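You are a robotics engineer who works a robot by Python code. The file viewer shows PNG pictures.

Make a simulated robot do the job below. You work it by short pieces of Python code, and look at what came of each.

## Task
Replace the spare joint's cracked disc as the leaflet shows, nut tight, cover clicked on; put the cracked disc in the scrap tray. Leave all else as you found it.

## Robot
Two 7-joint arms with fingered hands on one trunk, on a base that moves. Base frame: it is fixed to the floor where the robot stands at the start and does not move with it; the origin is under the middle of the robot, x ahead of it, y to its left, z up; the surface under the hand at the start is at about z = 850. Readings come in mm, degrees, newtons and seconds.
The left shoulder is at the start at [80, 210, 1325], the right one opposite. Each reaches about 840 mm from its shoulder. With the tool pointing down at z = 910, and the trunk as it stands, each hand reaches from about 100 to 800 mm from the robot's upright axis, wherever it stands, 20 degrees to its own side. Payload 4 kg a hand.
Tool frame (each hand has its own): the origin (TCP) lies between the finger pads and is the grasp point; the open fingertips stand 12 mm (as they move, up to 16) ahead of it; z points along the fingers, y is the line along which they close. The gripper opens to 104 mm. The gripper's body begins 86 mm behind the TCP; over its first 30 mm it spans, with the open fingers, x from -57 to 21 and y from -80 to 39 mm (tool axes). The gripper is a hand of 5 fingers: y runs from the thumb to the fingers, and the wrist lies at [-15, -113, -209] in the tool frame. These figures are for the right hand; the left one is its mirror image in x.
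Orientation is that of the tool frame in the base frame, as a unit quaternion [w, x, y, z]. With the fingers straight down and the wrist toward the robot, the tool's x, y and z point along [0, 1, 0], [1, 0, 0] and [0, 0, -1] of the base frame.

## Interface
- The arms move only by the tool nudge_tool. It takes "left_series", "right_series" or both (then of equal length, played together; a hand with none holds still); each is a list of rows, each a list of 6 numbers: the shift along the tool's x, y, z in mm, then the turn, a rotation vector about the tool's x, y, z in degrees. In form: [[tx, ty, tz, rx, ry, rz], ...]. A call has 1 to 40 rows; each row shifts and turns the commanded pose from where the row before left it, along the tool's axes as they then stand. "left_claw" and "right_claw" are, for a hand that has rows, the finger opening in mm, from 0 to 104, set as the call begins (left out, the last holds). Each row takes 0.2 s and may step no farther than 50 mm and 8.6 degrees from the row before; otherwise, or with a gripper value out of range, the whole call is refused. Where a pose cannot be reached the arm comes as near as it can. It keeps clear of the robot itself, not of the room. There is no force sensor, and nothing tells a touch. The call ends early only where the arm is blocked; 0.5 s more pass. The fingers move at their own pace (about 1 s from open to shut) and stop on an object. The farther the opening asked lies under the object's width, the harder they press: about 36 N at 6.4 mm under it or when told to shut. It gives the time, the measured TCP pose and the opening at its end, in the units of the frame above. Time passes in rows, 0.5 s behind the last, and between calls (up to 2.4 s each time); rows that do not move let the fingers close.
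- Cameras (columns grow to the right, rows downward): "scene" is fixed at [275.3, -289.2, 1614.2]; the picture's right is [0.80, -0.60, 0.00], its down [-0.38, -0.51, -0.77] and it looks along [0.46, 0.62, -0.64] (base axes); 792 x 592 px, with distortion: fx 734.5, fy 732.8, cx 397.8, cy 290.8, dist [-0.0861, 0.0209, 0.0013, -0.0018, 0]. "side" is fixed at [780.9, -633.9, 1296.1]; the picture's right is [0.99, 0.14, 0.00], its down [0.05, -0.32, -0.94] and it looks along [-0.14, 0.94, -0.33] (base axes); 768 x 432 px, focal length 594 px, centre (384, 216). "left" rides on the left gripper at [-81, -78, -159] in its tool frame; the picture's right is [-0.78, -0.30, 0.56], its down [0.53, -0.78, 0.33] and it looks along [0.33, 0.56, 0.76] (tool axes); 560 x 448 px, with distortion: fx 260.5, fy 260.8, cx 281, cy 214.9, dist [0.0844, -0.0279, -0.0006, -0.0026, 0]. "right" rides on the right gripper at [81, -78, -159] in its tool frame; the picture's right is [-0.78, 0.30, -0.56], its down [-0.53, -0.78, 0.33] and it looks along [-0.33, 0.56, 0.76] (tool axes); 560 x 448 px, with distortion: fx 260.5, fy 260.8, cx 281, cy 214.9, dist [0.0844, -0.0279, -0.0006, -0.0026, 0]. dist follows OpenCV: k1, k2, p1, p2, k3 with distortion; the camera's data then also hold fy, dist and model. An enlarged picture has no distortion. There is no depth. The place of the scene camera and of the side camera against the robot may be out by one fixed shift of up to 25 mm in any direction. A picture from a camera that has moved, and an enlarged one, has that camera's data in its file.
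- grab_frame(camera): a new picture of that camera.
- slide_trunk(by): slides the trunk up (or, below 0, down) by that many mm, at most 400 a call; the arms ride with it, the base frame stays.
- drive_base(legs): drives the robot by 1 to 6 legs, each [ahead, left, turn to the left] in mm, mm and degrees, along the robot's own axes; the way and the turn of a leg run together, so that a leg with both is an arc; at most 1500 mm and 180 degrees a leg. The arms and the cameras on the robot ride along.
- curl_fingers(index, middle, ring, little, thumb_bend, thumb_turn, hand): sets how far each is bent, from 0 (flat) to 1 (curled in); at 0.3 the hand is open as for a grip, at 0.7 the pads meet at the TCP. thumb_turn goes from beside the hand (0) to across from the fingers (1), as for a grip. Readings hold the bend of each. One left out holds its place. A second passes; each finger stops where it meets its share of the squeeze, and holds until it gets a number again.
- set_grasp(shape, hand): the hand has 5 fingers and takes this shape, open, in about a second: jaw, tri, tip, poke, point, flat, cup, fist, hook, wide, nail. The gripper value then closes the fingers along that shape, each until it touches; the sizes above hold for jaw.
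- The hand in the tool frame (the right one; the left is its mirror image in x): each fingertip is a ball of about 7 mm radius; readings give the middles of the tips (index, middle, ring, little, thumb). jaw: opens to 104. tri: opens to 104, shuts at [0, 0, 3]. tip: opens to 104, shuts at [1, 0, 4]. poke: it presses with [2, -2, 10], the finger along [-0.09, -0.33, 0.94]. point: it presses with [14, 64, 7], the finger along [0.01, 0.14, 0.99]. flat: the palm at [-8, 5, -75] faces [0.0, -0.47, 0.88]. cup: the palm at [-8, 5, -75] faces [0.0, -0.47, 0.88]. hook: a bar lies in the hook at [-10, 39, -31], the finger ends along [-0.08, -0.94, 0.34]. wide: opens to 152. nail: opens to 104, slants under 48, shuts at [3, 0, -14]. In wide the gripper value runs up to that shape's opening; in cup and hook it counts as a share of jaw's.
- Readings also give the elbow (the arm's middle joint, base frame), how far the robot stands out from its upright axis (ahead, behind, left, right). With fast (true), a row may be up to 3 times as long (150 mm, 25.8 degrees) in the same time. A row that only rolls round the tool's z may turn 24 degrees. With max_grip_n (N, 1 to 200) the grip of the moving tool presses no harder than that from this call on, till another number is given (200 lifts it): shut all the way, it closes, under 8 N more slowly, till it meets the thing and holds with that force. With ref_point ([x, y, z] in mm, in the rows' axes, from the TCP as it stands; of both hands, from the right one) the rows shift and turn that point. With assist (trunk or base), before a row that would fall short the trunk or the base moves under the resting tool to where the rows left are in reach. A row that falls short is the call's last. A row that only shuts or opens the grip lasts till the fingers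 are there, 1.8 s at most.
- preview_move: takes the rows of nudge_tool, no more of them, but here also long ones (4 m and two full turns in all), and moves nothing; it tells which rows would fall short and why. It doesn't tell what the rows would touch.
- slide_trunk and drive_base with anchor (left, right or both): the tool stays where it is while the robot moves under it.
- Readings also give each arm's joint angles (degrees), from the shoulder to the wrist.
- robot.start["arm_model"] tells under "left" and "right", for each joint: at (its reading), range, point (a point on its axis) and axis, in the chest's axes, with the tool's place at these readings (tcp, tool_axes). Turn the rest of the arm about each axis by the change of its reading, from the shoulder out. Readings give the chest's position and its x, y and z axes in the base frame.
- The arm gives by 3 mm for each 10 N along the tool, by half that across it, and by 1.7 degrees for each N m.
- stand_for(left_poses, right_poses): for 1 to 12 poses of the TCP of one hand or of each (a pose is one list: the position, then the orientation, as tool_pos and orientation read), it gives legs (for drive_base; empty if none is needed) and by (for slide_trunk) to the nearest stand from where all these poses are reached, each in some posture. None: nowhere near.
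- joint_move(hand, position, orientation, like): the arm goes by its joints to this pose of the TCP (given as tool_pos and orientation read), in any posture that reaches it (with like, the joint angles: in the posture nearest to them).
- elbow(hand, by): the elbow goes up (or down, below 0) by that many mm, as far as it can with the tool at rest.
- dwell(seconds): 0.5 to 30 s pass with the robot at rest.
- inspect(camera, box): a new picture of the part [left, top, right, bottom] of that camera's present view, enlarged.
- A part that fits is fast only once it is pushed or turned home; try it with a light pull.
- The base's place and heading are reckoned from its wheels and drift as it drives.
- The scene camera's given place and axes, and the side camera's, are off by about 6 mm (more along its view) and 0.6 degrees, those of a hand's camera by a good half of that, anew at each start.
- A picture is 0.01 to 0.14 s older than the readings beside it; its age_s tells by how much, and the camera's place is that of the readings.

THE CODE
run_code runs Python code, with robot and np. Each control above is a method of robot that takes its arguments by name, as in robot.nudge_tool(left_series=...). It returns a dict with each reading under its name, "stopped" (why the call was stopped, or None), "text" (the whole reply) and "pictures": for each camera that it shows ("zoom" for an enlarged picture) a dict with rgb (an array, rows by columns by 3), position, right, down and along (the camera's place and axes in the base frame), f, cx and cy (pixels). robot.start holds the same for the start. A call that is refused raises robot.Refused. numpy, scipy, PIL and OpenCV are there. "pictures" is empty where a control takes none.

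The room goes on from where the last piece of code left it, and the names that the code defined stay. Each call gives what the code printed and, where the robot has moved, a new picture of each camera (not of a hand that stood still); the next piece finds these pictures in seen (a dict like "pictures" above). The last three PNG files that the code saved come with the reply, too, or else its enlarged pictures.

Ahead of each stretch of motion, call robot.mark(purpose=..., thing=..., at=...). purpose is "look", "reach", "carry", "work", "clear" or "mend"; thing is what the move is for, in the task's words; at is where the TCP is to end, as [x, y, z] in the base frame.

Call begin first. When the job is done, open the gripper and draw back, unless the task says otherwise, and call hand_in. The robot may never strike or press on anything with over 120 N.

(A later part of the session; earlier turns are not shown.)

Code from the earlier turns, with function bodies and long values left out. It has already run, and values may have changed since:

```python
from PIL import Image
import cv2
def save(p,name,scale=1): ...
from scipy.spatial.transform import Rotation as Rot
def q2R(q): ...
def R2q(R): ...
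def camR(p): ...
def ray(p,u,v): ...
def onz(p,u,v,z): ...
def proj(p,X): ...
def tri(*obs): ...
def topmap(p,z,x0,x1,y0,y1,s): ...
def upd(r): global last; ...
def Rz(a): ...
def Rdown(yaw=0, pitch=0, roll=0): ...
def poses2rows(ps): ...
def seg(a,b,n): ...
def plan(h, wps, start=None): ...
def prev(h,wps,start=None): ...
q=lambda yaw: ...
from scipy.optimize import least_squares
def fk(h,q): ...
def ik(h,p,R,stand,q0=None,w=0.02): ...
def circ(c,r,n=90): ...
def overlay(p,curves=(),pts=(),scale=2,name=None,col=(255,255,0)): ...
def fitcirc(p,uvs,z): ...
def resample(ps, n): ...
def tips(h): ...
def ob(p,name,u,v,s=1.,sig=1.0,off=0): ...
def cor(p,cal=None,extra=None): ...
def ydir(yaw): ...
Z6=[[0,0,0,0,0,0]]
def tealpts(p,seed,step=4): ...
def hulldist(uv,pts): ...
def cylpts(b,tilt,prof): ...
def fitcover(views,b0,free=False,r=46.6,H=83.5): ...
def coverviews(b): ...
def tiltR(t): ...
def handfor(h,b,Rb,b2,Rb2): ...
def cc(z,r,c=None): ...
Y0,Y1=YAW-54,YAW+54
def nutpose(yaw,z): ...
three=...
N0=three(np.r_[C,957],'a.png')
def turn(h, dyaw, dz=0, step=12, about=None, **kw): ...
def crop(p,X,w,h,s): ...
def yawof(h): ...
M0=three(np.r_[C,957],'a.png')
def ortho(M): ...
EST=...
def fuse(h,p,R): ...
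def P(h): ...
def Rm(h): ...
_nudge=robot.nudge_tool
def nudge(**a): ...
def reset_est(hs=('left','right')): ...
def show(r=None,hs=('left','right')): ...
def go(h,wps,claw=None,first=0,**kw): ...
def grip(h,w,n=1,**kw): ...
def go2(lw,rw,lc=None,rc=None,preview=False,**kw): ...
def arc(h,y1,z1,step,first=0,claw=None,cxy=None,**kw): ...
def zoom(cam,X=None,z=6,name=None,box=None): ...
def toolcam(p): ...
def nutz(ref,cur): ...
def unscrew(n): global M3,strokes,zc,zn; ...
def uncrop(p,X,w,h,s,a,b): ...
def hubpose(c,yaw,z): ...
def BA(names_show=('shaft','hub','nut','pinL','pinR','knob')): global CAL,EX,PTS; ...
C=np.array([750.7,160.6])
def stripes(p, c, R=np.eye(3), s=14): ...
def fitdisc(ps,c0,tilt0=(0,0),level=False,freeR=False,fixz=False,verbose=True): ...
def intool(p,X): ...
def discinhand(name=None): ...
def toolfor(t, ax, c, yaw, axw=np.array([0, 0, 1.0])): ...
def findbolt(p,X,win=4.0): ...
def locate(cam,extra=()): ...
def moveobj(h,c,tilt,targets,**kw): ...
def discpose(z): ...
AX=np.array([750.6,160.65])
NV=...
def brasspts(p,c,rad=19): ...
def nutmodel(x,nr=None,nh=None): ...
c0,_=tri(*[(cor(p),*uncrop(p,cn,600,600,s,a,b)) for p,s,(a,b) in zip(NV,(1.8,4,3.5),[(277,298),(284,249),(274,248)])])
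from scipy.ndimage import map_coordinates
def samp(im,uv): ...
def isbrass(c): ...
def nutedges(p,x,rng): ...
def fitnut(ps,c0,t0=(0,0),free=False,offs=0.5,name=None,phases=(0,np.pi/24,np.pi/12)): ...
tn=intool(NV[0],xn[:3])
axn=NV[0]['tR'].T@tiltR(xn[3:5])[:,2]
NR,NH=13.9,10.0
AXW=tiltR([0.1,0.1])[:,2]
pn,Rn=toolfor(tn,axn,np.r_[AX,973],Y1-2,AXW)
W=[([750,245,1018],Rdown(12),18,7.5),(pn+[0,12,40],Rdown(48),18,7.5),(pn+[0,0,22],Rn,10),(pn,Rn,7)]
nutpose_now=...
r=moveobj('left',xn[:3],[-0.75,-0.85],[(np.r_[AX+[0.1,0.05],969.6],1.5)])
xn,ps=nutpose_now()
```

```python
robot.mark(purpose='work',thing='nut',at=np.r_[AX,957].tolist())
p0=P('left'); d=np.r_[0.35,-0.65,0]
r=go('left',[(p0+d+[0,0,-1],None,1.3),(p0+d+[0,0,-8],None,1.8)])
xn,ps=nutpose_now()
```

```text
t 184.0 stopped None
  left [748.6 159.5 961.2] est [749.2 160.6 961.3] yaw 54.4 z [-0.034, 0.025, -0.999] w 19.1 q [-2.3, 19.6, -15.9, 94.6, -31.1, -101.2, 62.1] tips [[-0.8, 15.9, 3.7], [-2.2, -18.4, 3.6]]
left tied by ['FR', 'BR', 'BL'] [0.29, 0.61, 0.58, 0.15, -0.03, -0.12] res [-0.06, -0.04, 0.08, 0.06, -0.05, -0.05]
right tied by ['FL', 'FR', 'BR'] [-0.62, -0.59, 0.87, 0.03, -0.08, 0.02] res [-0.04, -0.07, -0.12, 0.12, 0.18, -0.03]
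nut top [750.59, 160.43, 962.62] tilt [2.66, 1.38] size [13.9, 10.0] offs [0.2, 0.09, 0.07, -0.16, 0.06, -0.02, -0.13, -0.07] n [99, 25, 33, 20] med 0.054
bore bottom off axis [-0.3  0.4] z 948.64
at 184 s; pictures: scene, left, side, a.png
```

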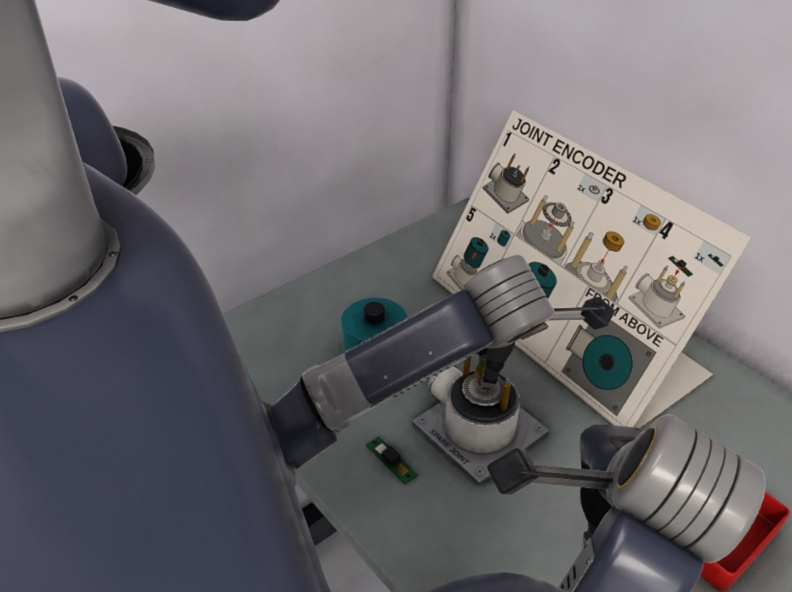

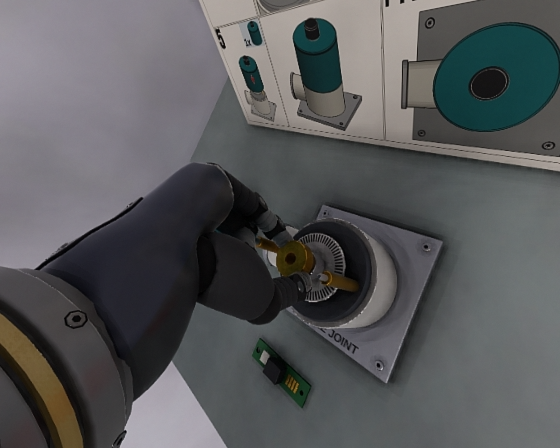

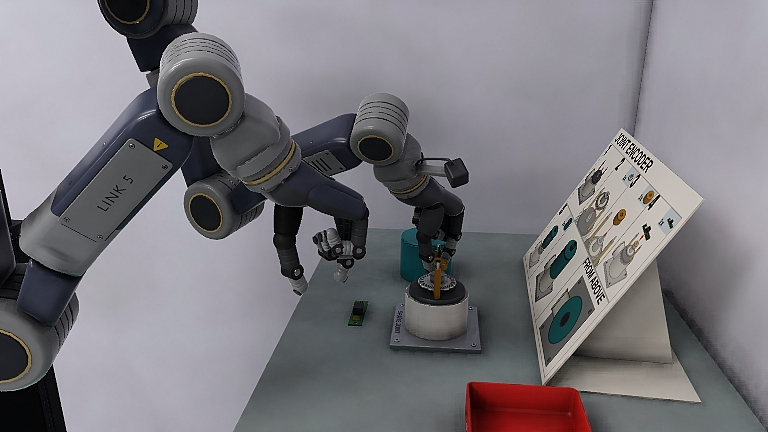

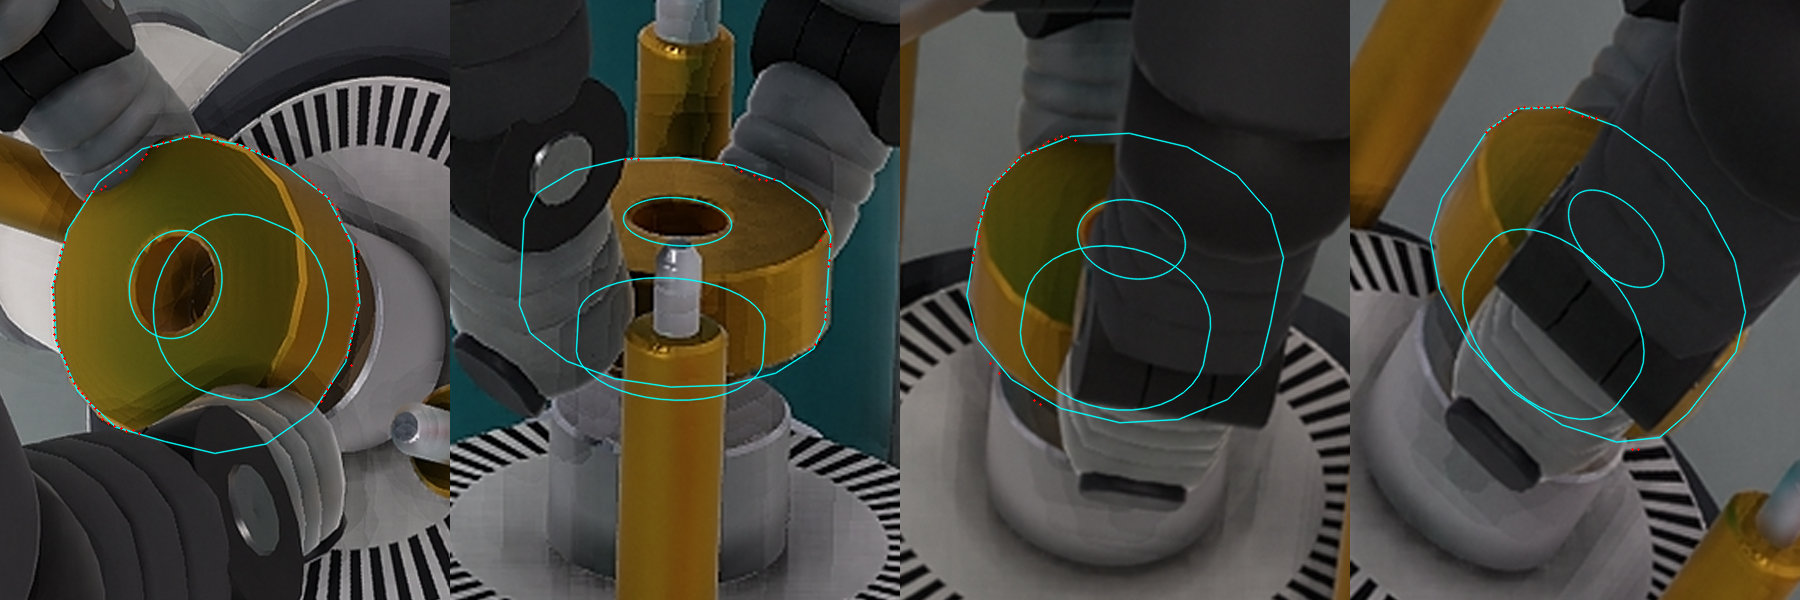

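```python
def turn(h,dyaw,dz=0,step=12,about=None,first=0,**kw):
    n=int(np.ceil(abs(dyaw)/step)); p0,Ra=P(h),Rm(h); c=p0 if about is None else np.r_[about[:2],p0[2]]
    ps=[(c+Rz(dyaw*i/n)@(p0-c)+[0,0,dz*i/n],Rz(dyaw*i/n)@Ra) for i in range(n+1)]
    r=nudge(**{h+'_series':Z6*first+poses2rows(ps)},**kw); show(r,(h,)); return r
r=turn('left',Y0-yawof('left'),-1.4,10,about=AX)
T1=three(np.r_[C,957],'a.png')
def nutz2(ref,cur):
    X=np.r_[C,955]; a=crop(ref,X,520,520,4).astype(np.float32); b=crop(cur,X,520,520,4).astype(np.float32)
    T=a[235:400,22:150]; res=cv2.matchTemplate(b[:,7:165],T,cv2.TM_CCOEFF_NORMED); k=np.unravel_index(res.argmax(),res.shape)
    s=4*np.linalg.norm(proj(cor(ref),X)-proj(cor(ref),X+[0,0,1])); return round((235-k[0])/s,2),round((k[1]-15)/s,2),round(float(res.max()),2)
Image.fromarray(np.hstack([crop(n[1],np.r_[C,955],520,520,4) for n in (N0,M0,T1)])).save('b.png')
print(nutz2(N0[1],M0[1]),nutz2(N0[1],T1[1]))
```

```text
t 186.6 stopped None
  left [751.3 160.8 960.7] est [751.3 161.3 960.3] yaw -51.6 z [0.039, 0.023, -0.999] w 19.6 q [22.5, 20.3, -9.5, 92.9, 35.4, -91.7, -57.6] tips [[-0.1, 16.5, 3.9], [-1.4, -17.6, 2.9]]
(np.float64(0.27), np.float64(0.07), 0.88) (np.float64(4.54), np.float64(0.27), 0.92)
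at 187 s; pictures: scene, left, side, a.png, b.png
```

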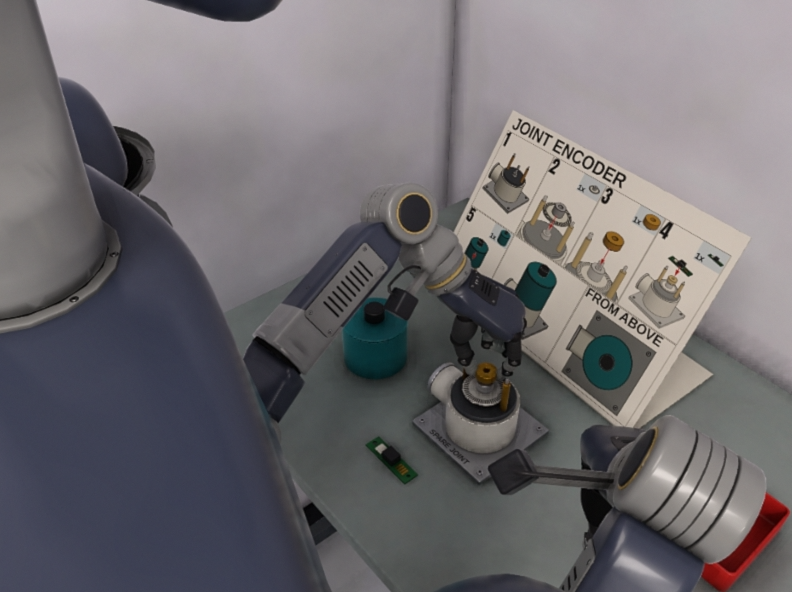

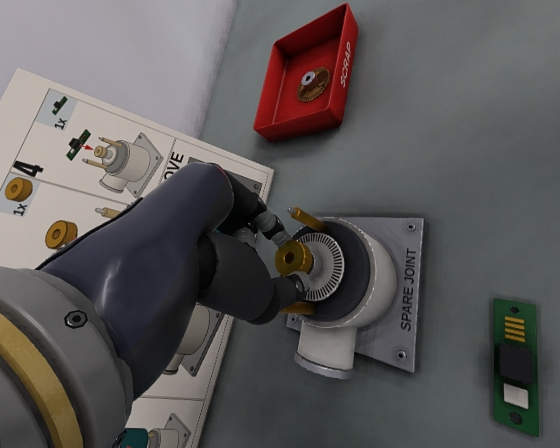

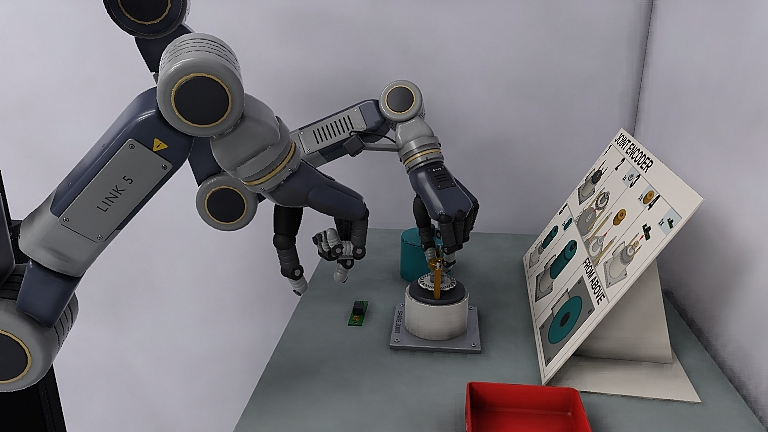

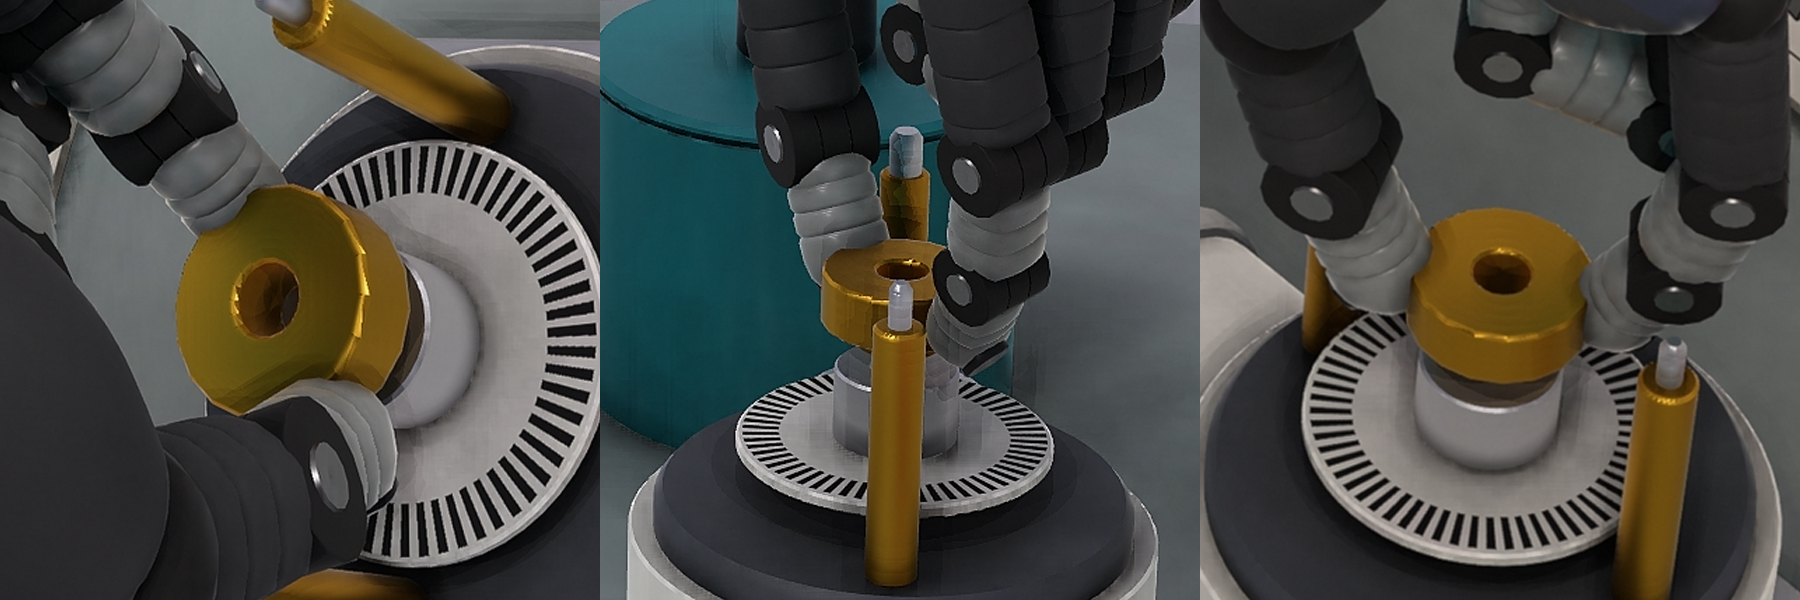

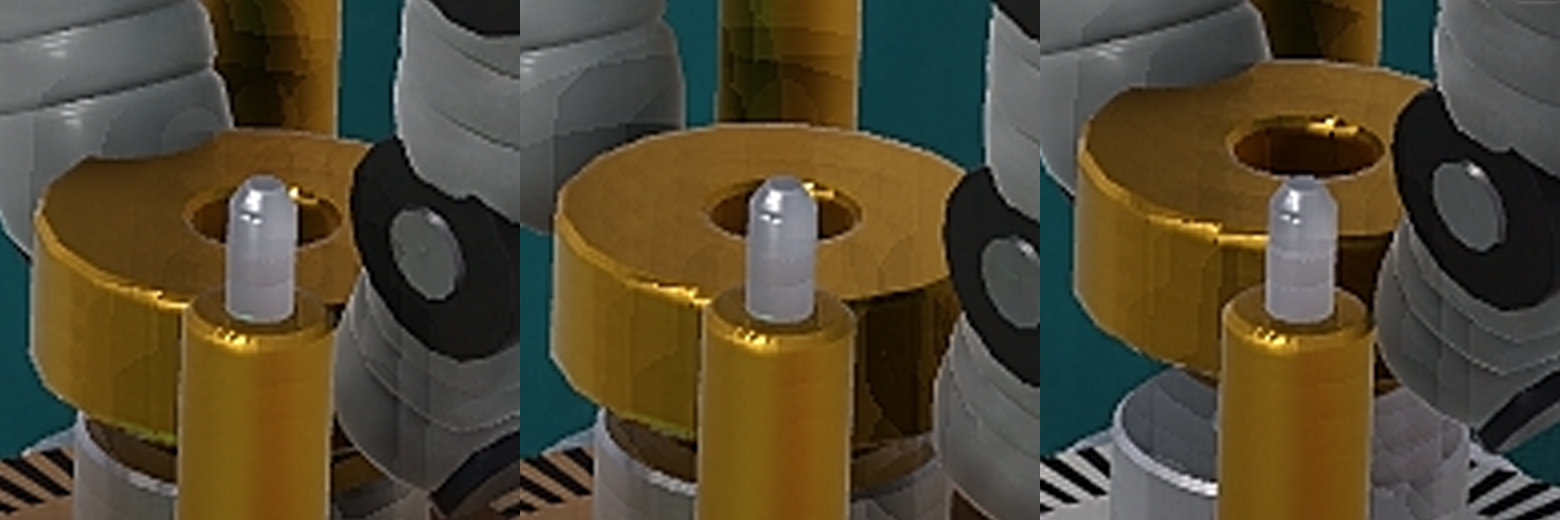

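```python
C=AX.copy(); Cref=np.array([750.7,160.6])
nz=4.54; ts=1
def screw(n,stop=0.5):
    global nz,ts,T2
    for i in range(n):
        if nz<stop: break
        r=arc('left',Y1,956.7+nz,20,first=1,claw=37)
        a=zoom('left',np.r_[C,957],4.5); z0=P('left')[2]
        r=arc('left',Y0,z0-0.6,14,first=1,claw=0); ts+=1
        T2=three(np.r_[C,957],'a.png'); z_=nutz2(N0[1],T2[1]); print('stroke',ts,'nut z',z_)
        d=nz-z_[0]; nz=z_[0]
        if d<0.12 or d>0.8: break
    Image.fromarray(np.hstack([crop(n[1],np.r_[C,955],520,520,4) for n in (N0,T1,T2)])).save('b.png')
screw(2)
```

```text
t 189.3 stopped None
  left [749.2 161.3 960.7] est [749.7 161.2 960.9] yaw 56.5 z [0.004, 0.016, -1.0] w 38.9 q [-1.4, 18.7, -17.4, 95.1, -31.8, -100.5, 65.6] tips [[-0.9, 25.9, 3.9], [0.3, -25.9, 2.8]]
t 192.4 stopped None
  left [752.8 160.2 961.2] est [752.  160.4 960.8] yaw -51.7 z [0.013, -0.016, -1.0] w 20.0 q [24.0, 21.4, -10.1, 90.9, 38.1, -92.6, -57.0] tips [[-0.3, 16.4, 4.2], [-1.5, -17.4, 2.7]]
stroke 2 nut z (np.float64(4.21), np.float64(0.27), 0.93)
t 195.1 stopped None
  left [747.7 162.5 960.7] est [748.9 161.8 960.8] yaw 56.5 z [0.004, 0.015, -1.0] w 36.4 q [-2.8, 18.5, -15.5, 95.3, -32.2, -100.3, 65.0] tips [[-0.2, 26.6, 3.8], [0.0, -26.0, 3.0]]
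t 198.1 stopped None
  left [755.  161.2 960. ] est [754.6 161.2 960. ] yaw -51.5 z [0.01, -0.011, -1.0] w 18.1 q [24.7, 21.6, -11.3, 90.9, 37.9, -92.4, -56.5] tips [[-0.3, 16.5, 4.2], [0.6, -16.8, 2.2]]
stroke 3 nut z (np.float64(4.01), np.float64(0.07), 0.91)
at 198 s; pictures: scene, side, a.png, b.png
```

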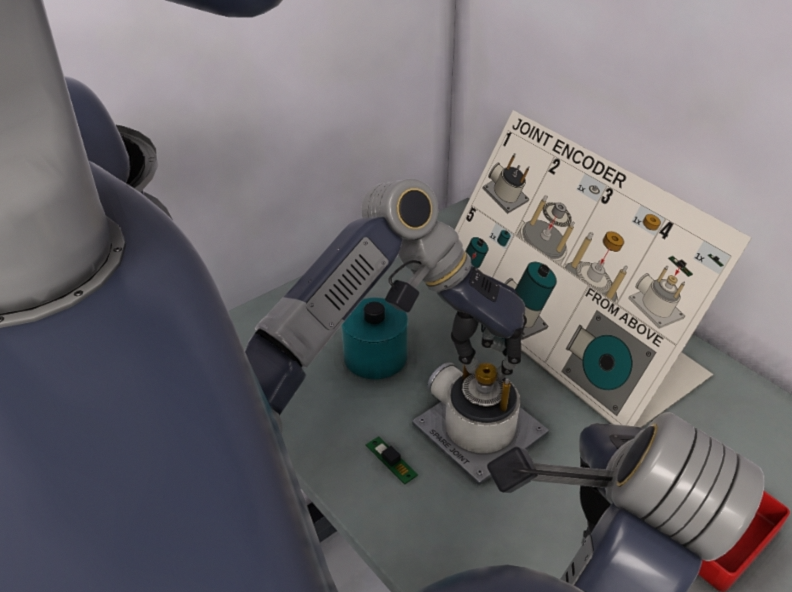

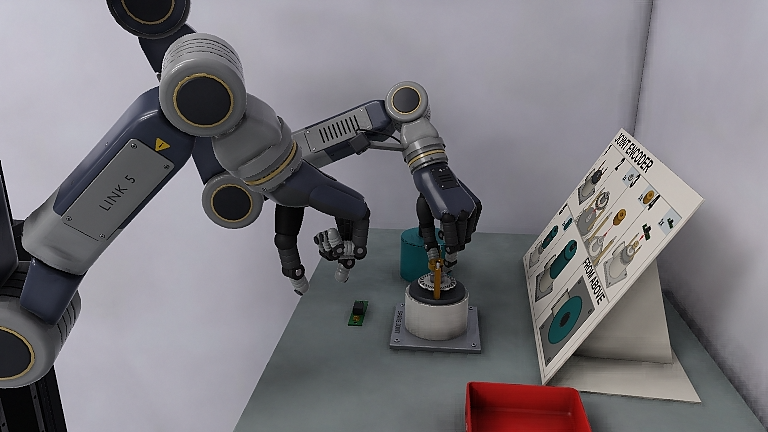

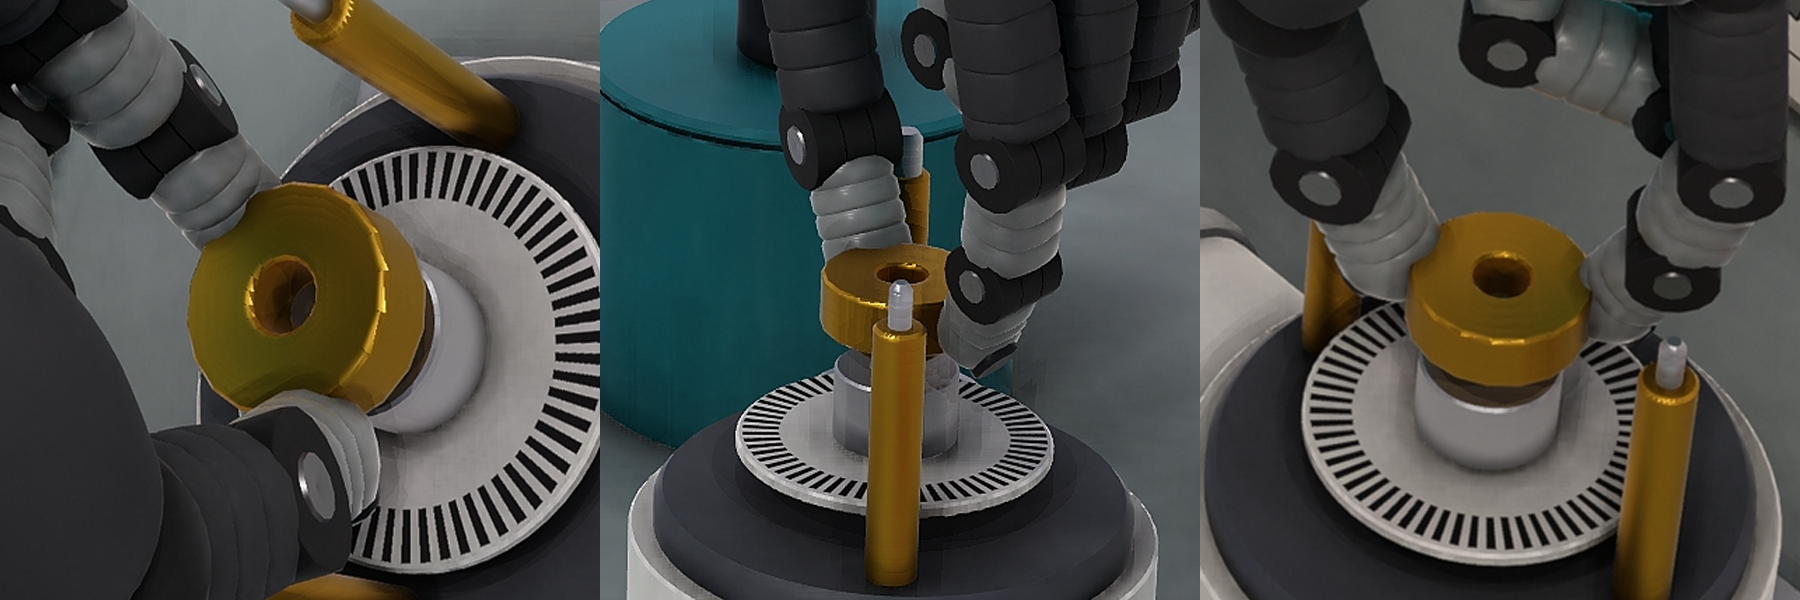

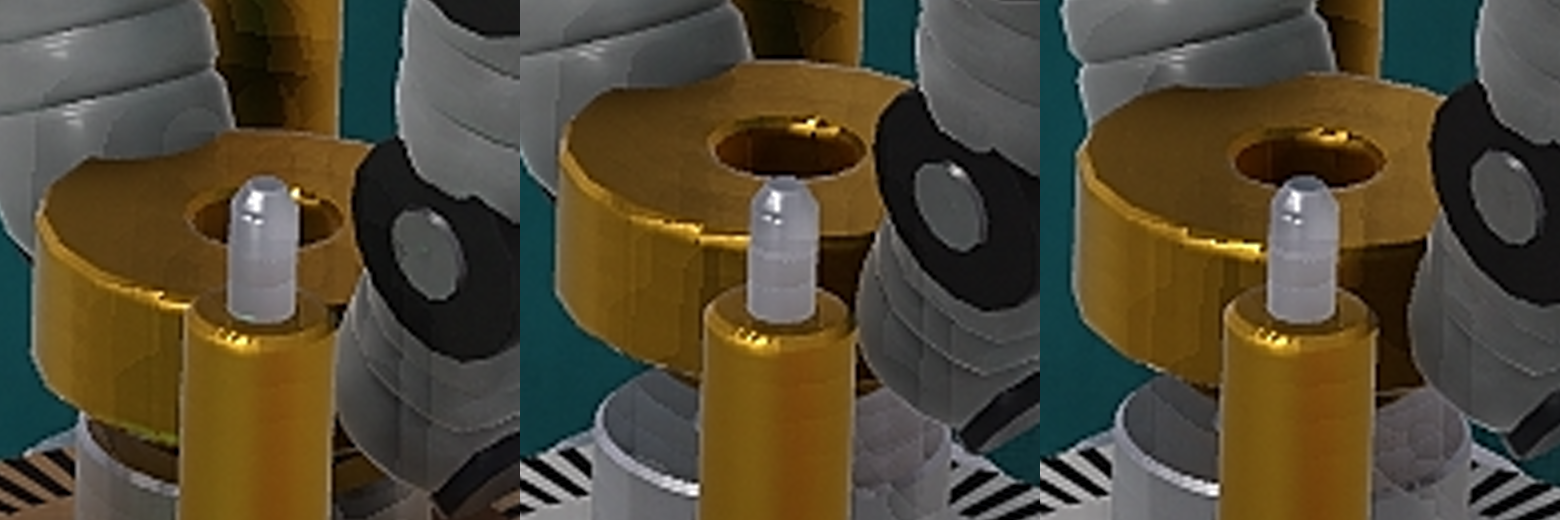

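```python
def nudge_blind(h,rows,**kw):
    # a move under load: the estimate follows the commands only
    e=EST[h]; p,R=e['p'].copy(),e['R'].copy()
    for w in rows: p=p+R@np.array(w[:3],float); R=R@Rot.from_rotvec(np.radians(w[3:])).as_matrix()
    r=upd(_nudge(**{h+'_series':rows},**kw)); e['p'],e['R']=p,R; e['v']+=0.15; e['vr']+=0.01; e['seen']=set(); show(r,(h,)); return r
def turn_blind(h,dyaw,dz,step,first=0,**kw):
    n=int(np.ceil(abs(dyaw)/step)); p0,Ra=P(h),Rm(h); c=np.r_[AX,p0[2]]
    ps=[(c+Rz(dyaw*i/n)@(p0-c)+[0,0,dz*i/n],Rz(dyaw*i/n)@Ra) for i in range(n+1)]
    return nudge_blind(h,Z6*first+poses2rows(ps),**kw)
EST['left']['p'],EST['left']['R']=nutpose(Y0,960.2); EST['left']['v']=0.6
def screw(n,stop=0.5):
    global nz,ts,T2
    for i in range(n):
        if nz<stop: break
        r=arc('left',Y1,956.7+nz,20,first=1,claw=37)
        a=zoom('left',np.r_[C,957],4.5); print('   open at',P('left'))
        r=turn_blind('left',Y0-yawof('left'),-0.5,14,first=1,left_claw=0); ts+=1
        T2=zoom('side',np.r_[C,957],6); z_=nutz2(N0[1],T2); print('stroke',ts,'nut z',z_)
        d=nz-z_[0]; nz=z_[0]
        if d<0.12 or d>0.8: break
    Image.fromarray(np.hstack([crop(n,np.r_[C,955],520,520,4) for n in (N0[1],T1[1],T2)])).save('b.png')
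screw(3)
```

```text
t 200.8 stopped None
  left [750.7 161.1 961.6] est [750.6 161.1 961.3] yaw 56.6 z [0.006, 0.013, -1.0] w 40.1 q [-2.2, 18.7, -16.4, 95.2, -31.8, -100.3, 65.6] tips [[-0.3, 26.0, 4.2], [-0.8, -27.7, 2.3]]
   open at [750.7 160.7 961.3]
t 204.1 stopped None
  left [751.3 160.6 960.5] est [750.6 160.5 960.8] yaw -51.6 z [0.01, -0.01, -1.0] w 20.6 q [23.2, 21.4, -9.2, 90.9, 37.6, -93.0, -57.6] tips [[-0.3, 16.9, 4.3], [-0.9, -17.7, 2.2]]
stroke 4 nut z (np.float64(3.34), np.float64(0.27), 0.93)
t 206.8 stopped None
  left [751.  161.2 960.3] est [750.8 161.1 960.2] yaw 56.4 z [0.007, 0.016, -1.0] w 36.8 q [-1.1, 18.4, -17.6, 95.0, -31.6, -99.7, 65.8] tips [[0.5, 26.1, 3.8], [0.1, -27.2, 2.7]]
   open at [750.5 161.6 960. ]
t 209.8 stopped None
  left [750.5 160.6 959.1] est [751.5 160.4 959.5] yaw -51.6 z [0.013, -0.012, -1.0] w 20.2 q [24.0, 21.0, -10.2, 90.8, 38.0, -92.1, -57.4] tips [[-1.0, 16.3, 4.4], [-0.2, -17.0, 1.9]]
stroke 5 nut z (np.float64(3.0), np.float64(0.27), 0.9)
t 212.5 stopped None
  left [749.9 160.8 959.8] est [750.1 160.9 959.8] yaw 56.4 z [0.005, 0.01, -1.0] w 38.4 q [-2.7, 18.3, -15.6, 95.0, -31.7, -99.6, 65.6] tips [[0.1, 26.7, 4.0], [0.0, -26.7, 3.3]]
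   open at [749.9 160.3 959.3]
t 215.5 stopped None
  left [754.7 162.  958.7] est [750.5 161.4 958.8] yaw -51.6 z [0.007, -0.008, -1.0] w 19.2 q [25.1, 21.2, -11.6, 90.9, 37.9, -91.7, -56.9] tips [[-1.8, 17.7, 3.7], [0.1, -17.0, 2.1]]
stroke 6 nut z (np.float64(2.87), np.float64(0.07), 0.93)
at 215 s; pictures: scene, side, b.png
```

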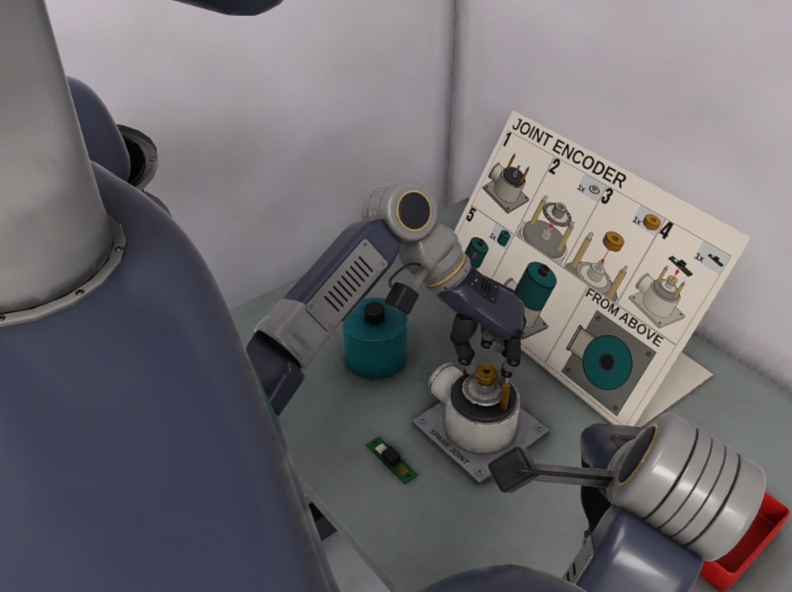

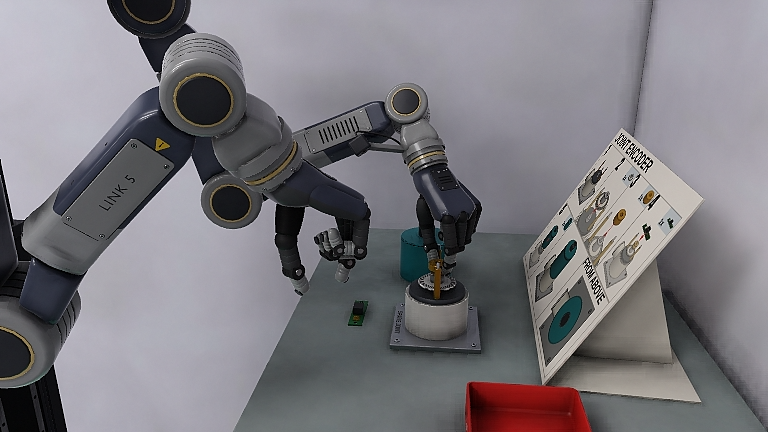

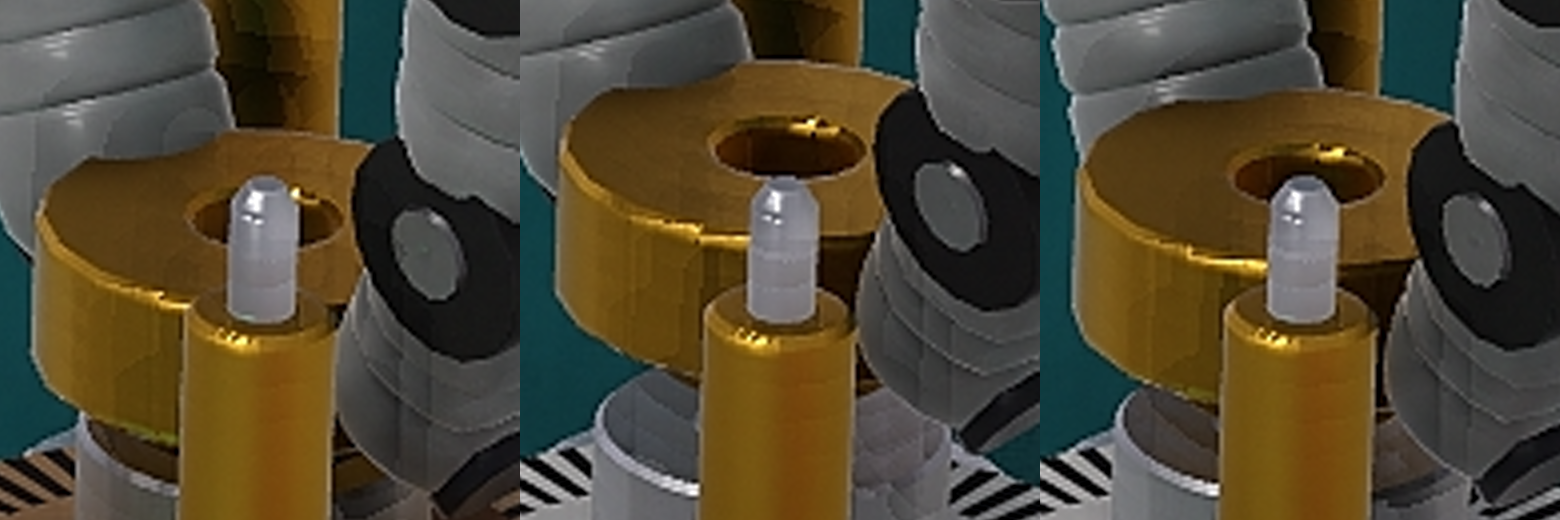

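```python
nz=2.7
def screw(n,stop=0.55,F=12):
    global nz,ts,T2
    for i in range(n):
        if nz<stop: break
        r=arc('left',Y1,956.7+nz,20,first=1,claw=36)
        a=zoom('left',np.r_[C,957],4.5); print('   open at',P('left'))
        r=turn_blind('left',Y0-yawof('left'),-0.4,14,first=1,left_claw=0,max_grip_n=F); ts+=1
        T2=zoom('side',np.r_[C,957],6); z_=nutz2(N0[1],T2); print('stroke',ts,'nut z',z_)
        d=nz-z_[0]; nz=z_[0]
        if d<0.08 or d>0.8: break
    Image.fromarray(np.hstack([crop(n,np.r_[C,955],520,520,4) for n in (N0[1],T1[1],T2)])).save('b.png')
screw(3)
```

```text
t 218.2 stopped None
  left [750.2 161.4 957.1] est [750.3 161.3 958. ] yaw 56.3 z [0.005, 0.01, -1.0] w 37.1 q [-1.7, 18.4, -16.7, 94.9, -31.4, -99.6, 65.7] tips [[0.0, 25.5, 3.8], [0.6, -26.4, 1.3]]
   open at [750.4 161.  957.9]
t 221.2 stopped None
  left [751.9 160.6 957.2] est [751.  160.7 957.5] yaw -51.6 z [0.007, -0.008, -1.0] w 19.7 q [23.4, 21.0, -9.8, 90.9, 37.2, -92.2, -57.6] tips [[-0.1, 17.8, 3.7], [-1.1, -17.9, 3.5]]
stroke 7 nut z (np.float64(2.4), np.float64(0.13), 0.89)
t 223.9 stopped None
  left [751.8 161.2 959.8] est [751.2 161.1 959.5] yaw 56.4 z [0.009, 0.015, -1.0] w 35.0 q [-0.5, 18.6, -18.5, 94.9, -31.3, -99.9, 66.2] tips [[0.3, 25.6, 4.6], [0.5, -25.7, 3.4]]
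   open at [751.5 160.8 959. ]
t 226.7 stopped None
  left [751.5 159.8 957.9] est [750.5 159.8 958.6] yaw -51.6 z [0.01, -0.013, -1.0] w 23.5 q [24.7, 20.7, -11.1, 91.4, 38.2, -91.9, -57.2] tips [[-0.6, 18.2, 4.1], [-0.9, -18.1, 2.5]]
stroke 8 nut z (np.float64(2.0), np.float64(0.2), 0.89)
t 230.0 stopped None
  left [748.4 162.  959.2] est [749.2 161.6 959. ] yaw 56.3 z [0.007, 0.014, -1.0] w 34.3 q [-2.0, 18.3, -16.5, 94.9, -31.7, -99.8, 65.6] tips [[0.1, 24.7, 4.2], [0.4, -25.7, 3.3]]
   open at [749.2 161.  958.6]
t 233.1 stopped None
  left [753.5 162.6 958.1] est [751.4 161.9 958.2] yaw -51.6 z [0.011, -0.01, -1.0] w 21.5 q [25.6, 21.2, -11.9, 90.6, 38.6, -91.8, -57.5] tips [[0.6, 18.0, 4.2], [0.1, -17.8, 2.0]]
stroke 9 nut z (np.float64(1.54), np.float64(0.27), 0.91)
at 233 s; pictures: scene, side, b.png
```

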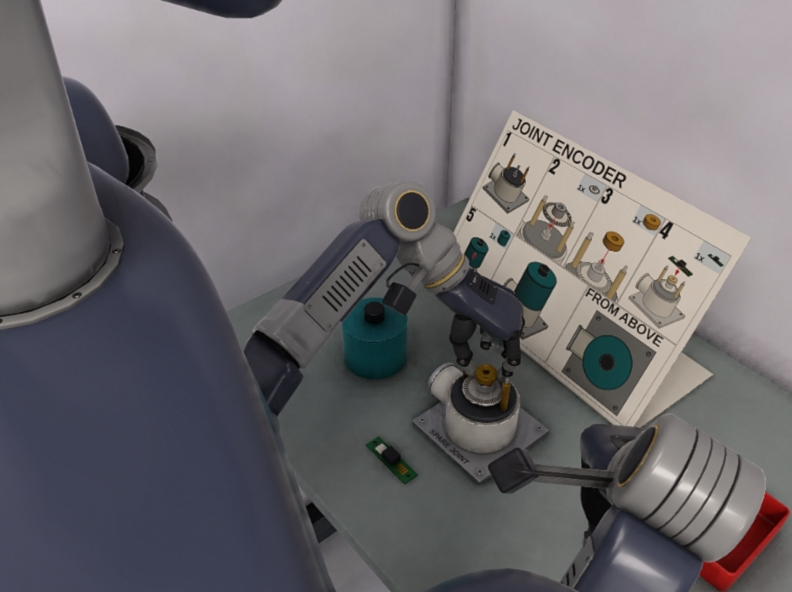

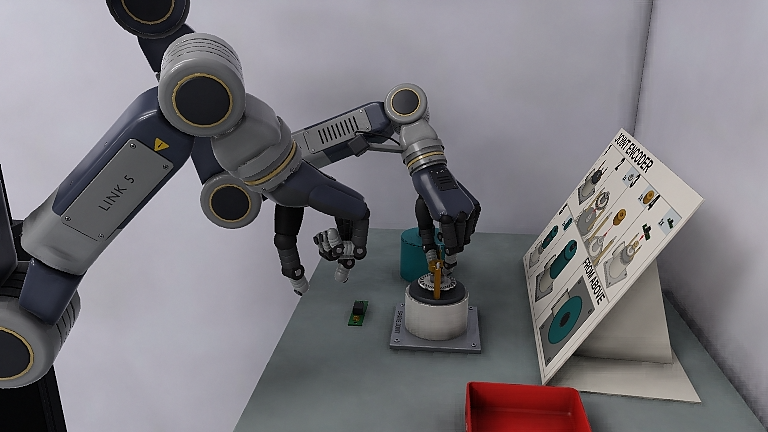

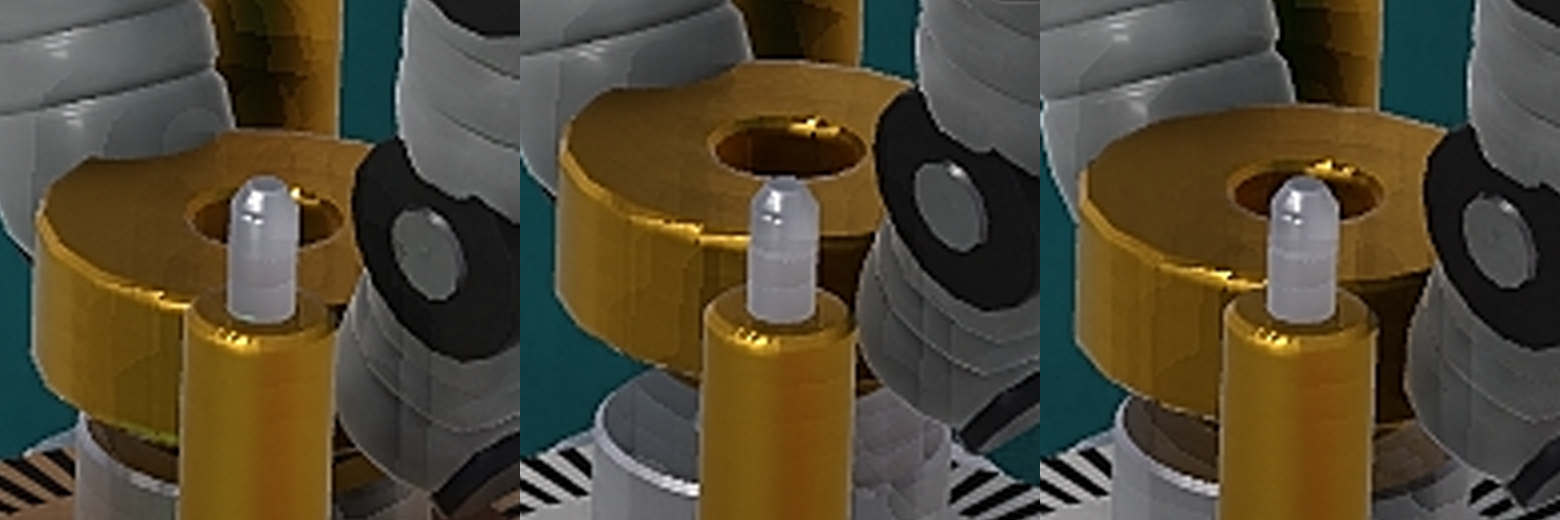

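```python
screw(3)
```

```text
t 235.8 stopped None
  left [749.3 162.5 958.1] est [749.7 161.9 958.2] yaw 56.7 z [0.012, 0.009, -1.0] w 37.9 q [-1.4, 18.1, -17.0, 95.1, -31.4, -99.5, 66.2] tips [[0.1, 25.5, 4.0], [-0.7, -25.6, 3.5]]
   open at [750.1 161.7 957.6]
t 239.3 stopped None
  left [752.7 159.5 957.5] est [751.7 160.8 957.2] yaw -51.6 z [0.004, -0.014, -1.0] w 21.0 q [23.7, 21.5, -10.1, 90.0, 37.8, -92.4, -57.5] tips [[1.1, 16.2, 4.5], [-0.9, -18.8, 1.6]]
stroke 10 nut z (np.float64(1.4), np.float64(0.0), 0.93)
t 242.2 stopped None
  left [749.7 159.1 957.5] est [750.  159.9 957.7] yaw 56.3 z [0.005, 0.014, -1.0] w 38.3 q [-0.1, 18.6, -19.1, 94.7, -31.1, -100.1, 66.4] tips [[0.4, 24.6, 4.0], [-0.9, -25.8, 3.3]]
   open at [750.  160.4 957.7]
t 245.2 stopped None
  left [750.9 160.9 958.4] est [750.5 161.3 957.3] yaw -51.6 z [0.012, -0.01, -1.0] w 21.0 q [25.3, 21.1, -11.7, 90.7, 38.5, -91.9, -57.3] tips [[0.1, 18.1, 3.8], [-0.4, -18.0, 3.4]]
stroke 11 nut z (np.float64(1.07), np.float64(0.0), 0.91)
t 247.9 stopped None
  left [750.7 160.3 957.4] est [750.6 160.6 957.5] yaw 56.7 z [0.011, 0.006, -1.0] w 38.2 q [-1.6, 18.3, -16.8, 95.0, -31.4, -99.5, 66.2] tips [[1.0, 24.9, 3.2], [0.3, -26.1, 2.9]]
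   open at [750.7 160.6 957.7]
t 251.4 stopped None
  left [752.  159.8 958. ] est [750.6 160.5 957.3] yaw -51.6 z [0.003, -0.014, -1.0] w 21.7 q [25.8, 21.6, -12.7, 90.2, 38.7, -92.1, -56.9] tips [[0.0, 16.5, 4.6], [-0.2, -19.0, 3.3]]
stroke 12 nut z (np.float64(0.47), np.float64(0.2), 0.91)
at 251 s; pictures: scene, side, b.png
```

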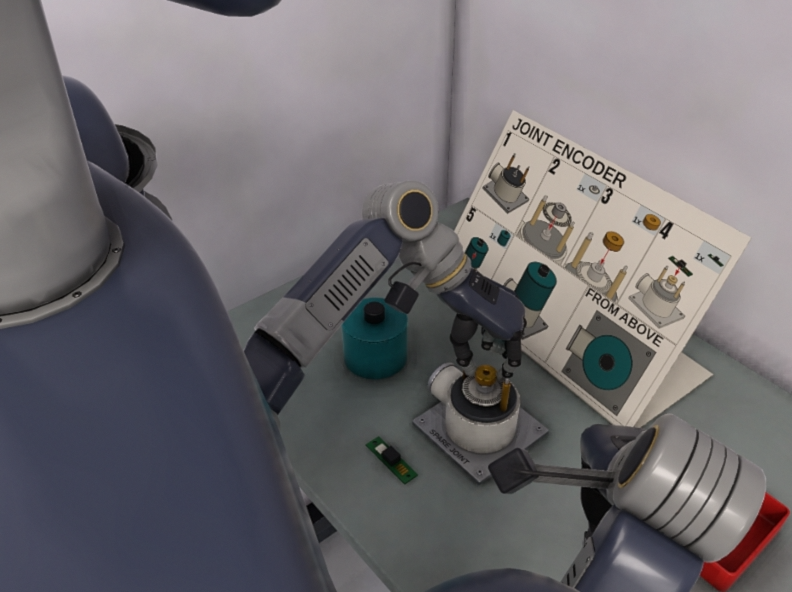

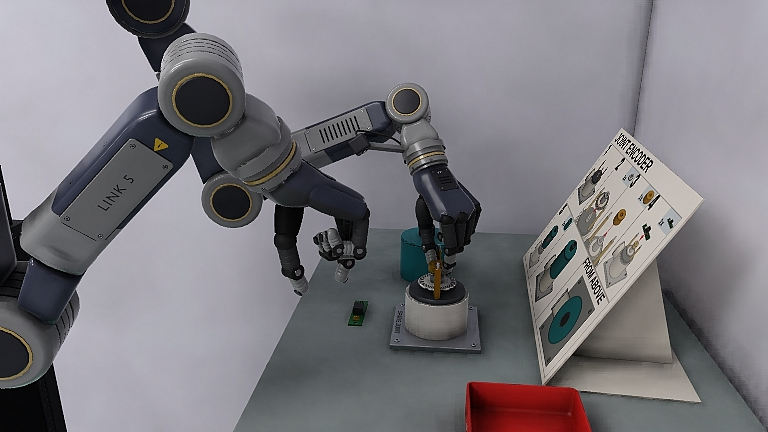

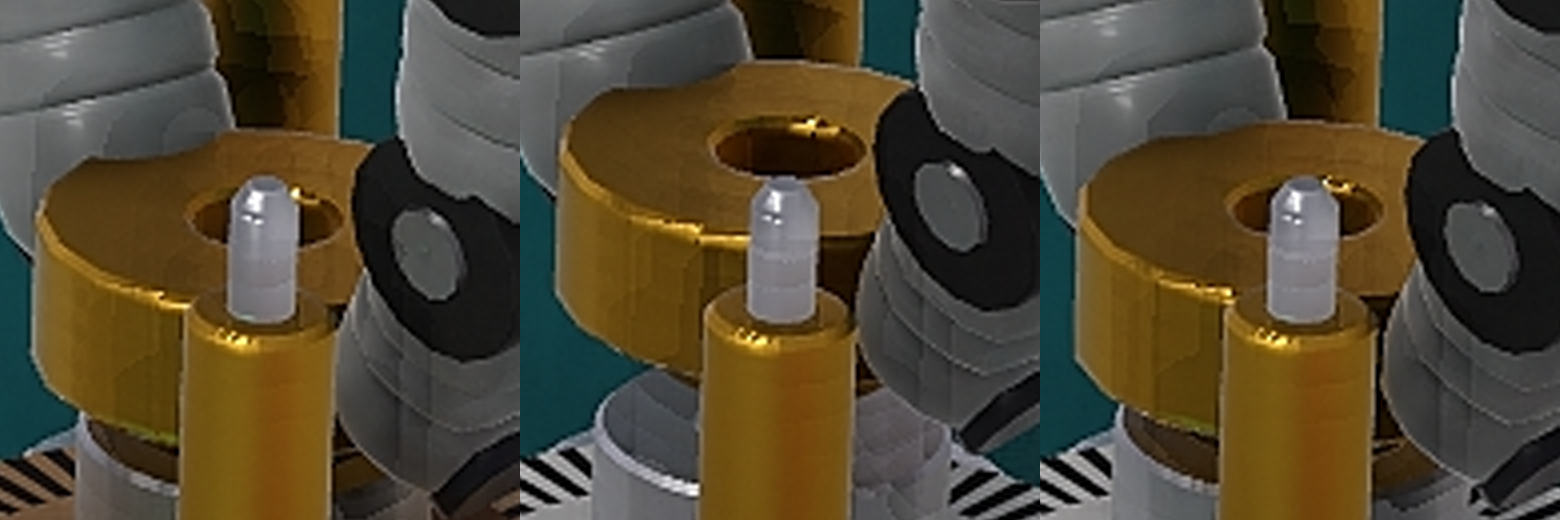

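```python
def nutface(p):
    # top face of the nut, rectified in the tool's axes
    q=toolcam(p); s=16; n=17*s; g=(np.arange(2*n)-n+.5)/s; X,Y=np.meshgrid(g,-g)
    c=intool(p,np.r_[AX,957.8+max(nz,0)]); Pw=np.stack([c[0]-X.ravel(),c[1]+Y.ravel(),0*X.ravel()+c[2]],1)
    uv=proj(q,Pw).astype(np.float32); return cv2.remap(np.asarray(p['rgb']).astype(np.uint8),uv[:,0].reshape(X.shape),uv[:,1].reshape(X.shape),cv2.INTER_CUBIC)
def zoomraw(cam,box):
    p=dict(robot.inspect(camera=cam,box=box)['pictures']['zoom']); p['cam']=cam; p['tp']=P(cam); p['tR']=Rm(cam); return p
BX=[250,222,343,296]
r=arc('left',Y1,956.7+nz,20,first=1,claw=36)
a=zoom('left',np.r_[C,957],4.5); F0=zoomraw('left',BX)
r=turn_blind('left',-101.25,-0.4,12,first=1,left_claw=0,max_grip_n=16); ts+=1
F1=zoomraw('left',BX); T2=zoom('side',np.r_[C,957],6); z_=nutz2(N0[1],T2); print(z_); nz=z_[0]
Image.fromarray(np.hstack([cv2.resize(f['rgb'],None,fx=1.5,fy=1.5,interpolation=cv2.INTER_CUBIC) for f in(F0,F1)])).save('a.png')
Image.fromarray(np.hstack([crop(n,np.r_[C,955],520,520,4) for n in (N0[1],T2)])).save('b.png')
```

```text
t 254.2 stopped None
  left [750.2 162.3 958.3] est [750.3 161.8 957.9] yaw 56.2 z [0.003, 0.013, -1.0] w 37.4 q [-1.0, 18.5, -17.6, 94.8, -31.3, -99.7, 65.6] tips [[0.5, 25.2, 3.8], [0.6, -25.5, 2.6]]
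t 257.6 stopped None
  left [753.3 160.1 958.1] est [751.8 160.6 957.1] yaw -45.1 z [0.012, -0.006, -1.0] w 19.8 q [23.4, 18.8, -10.2, 93.7, 34.8, -88.8, -51.5] tips [[-1.7, 16.6, 3.5], [-1.2, -18.3, 2.7]]
(np.float64(0.07), np.float64(0.2), 0.91)
at 258 s; pictures: scene, left, side, a.png, b.png
```

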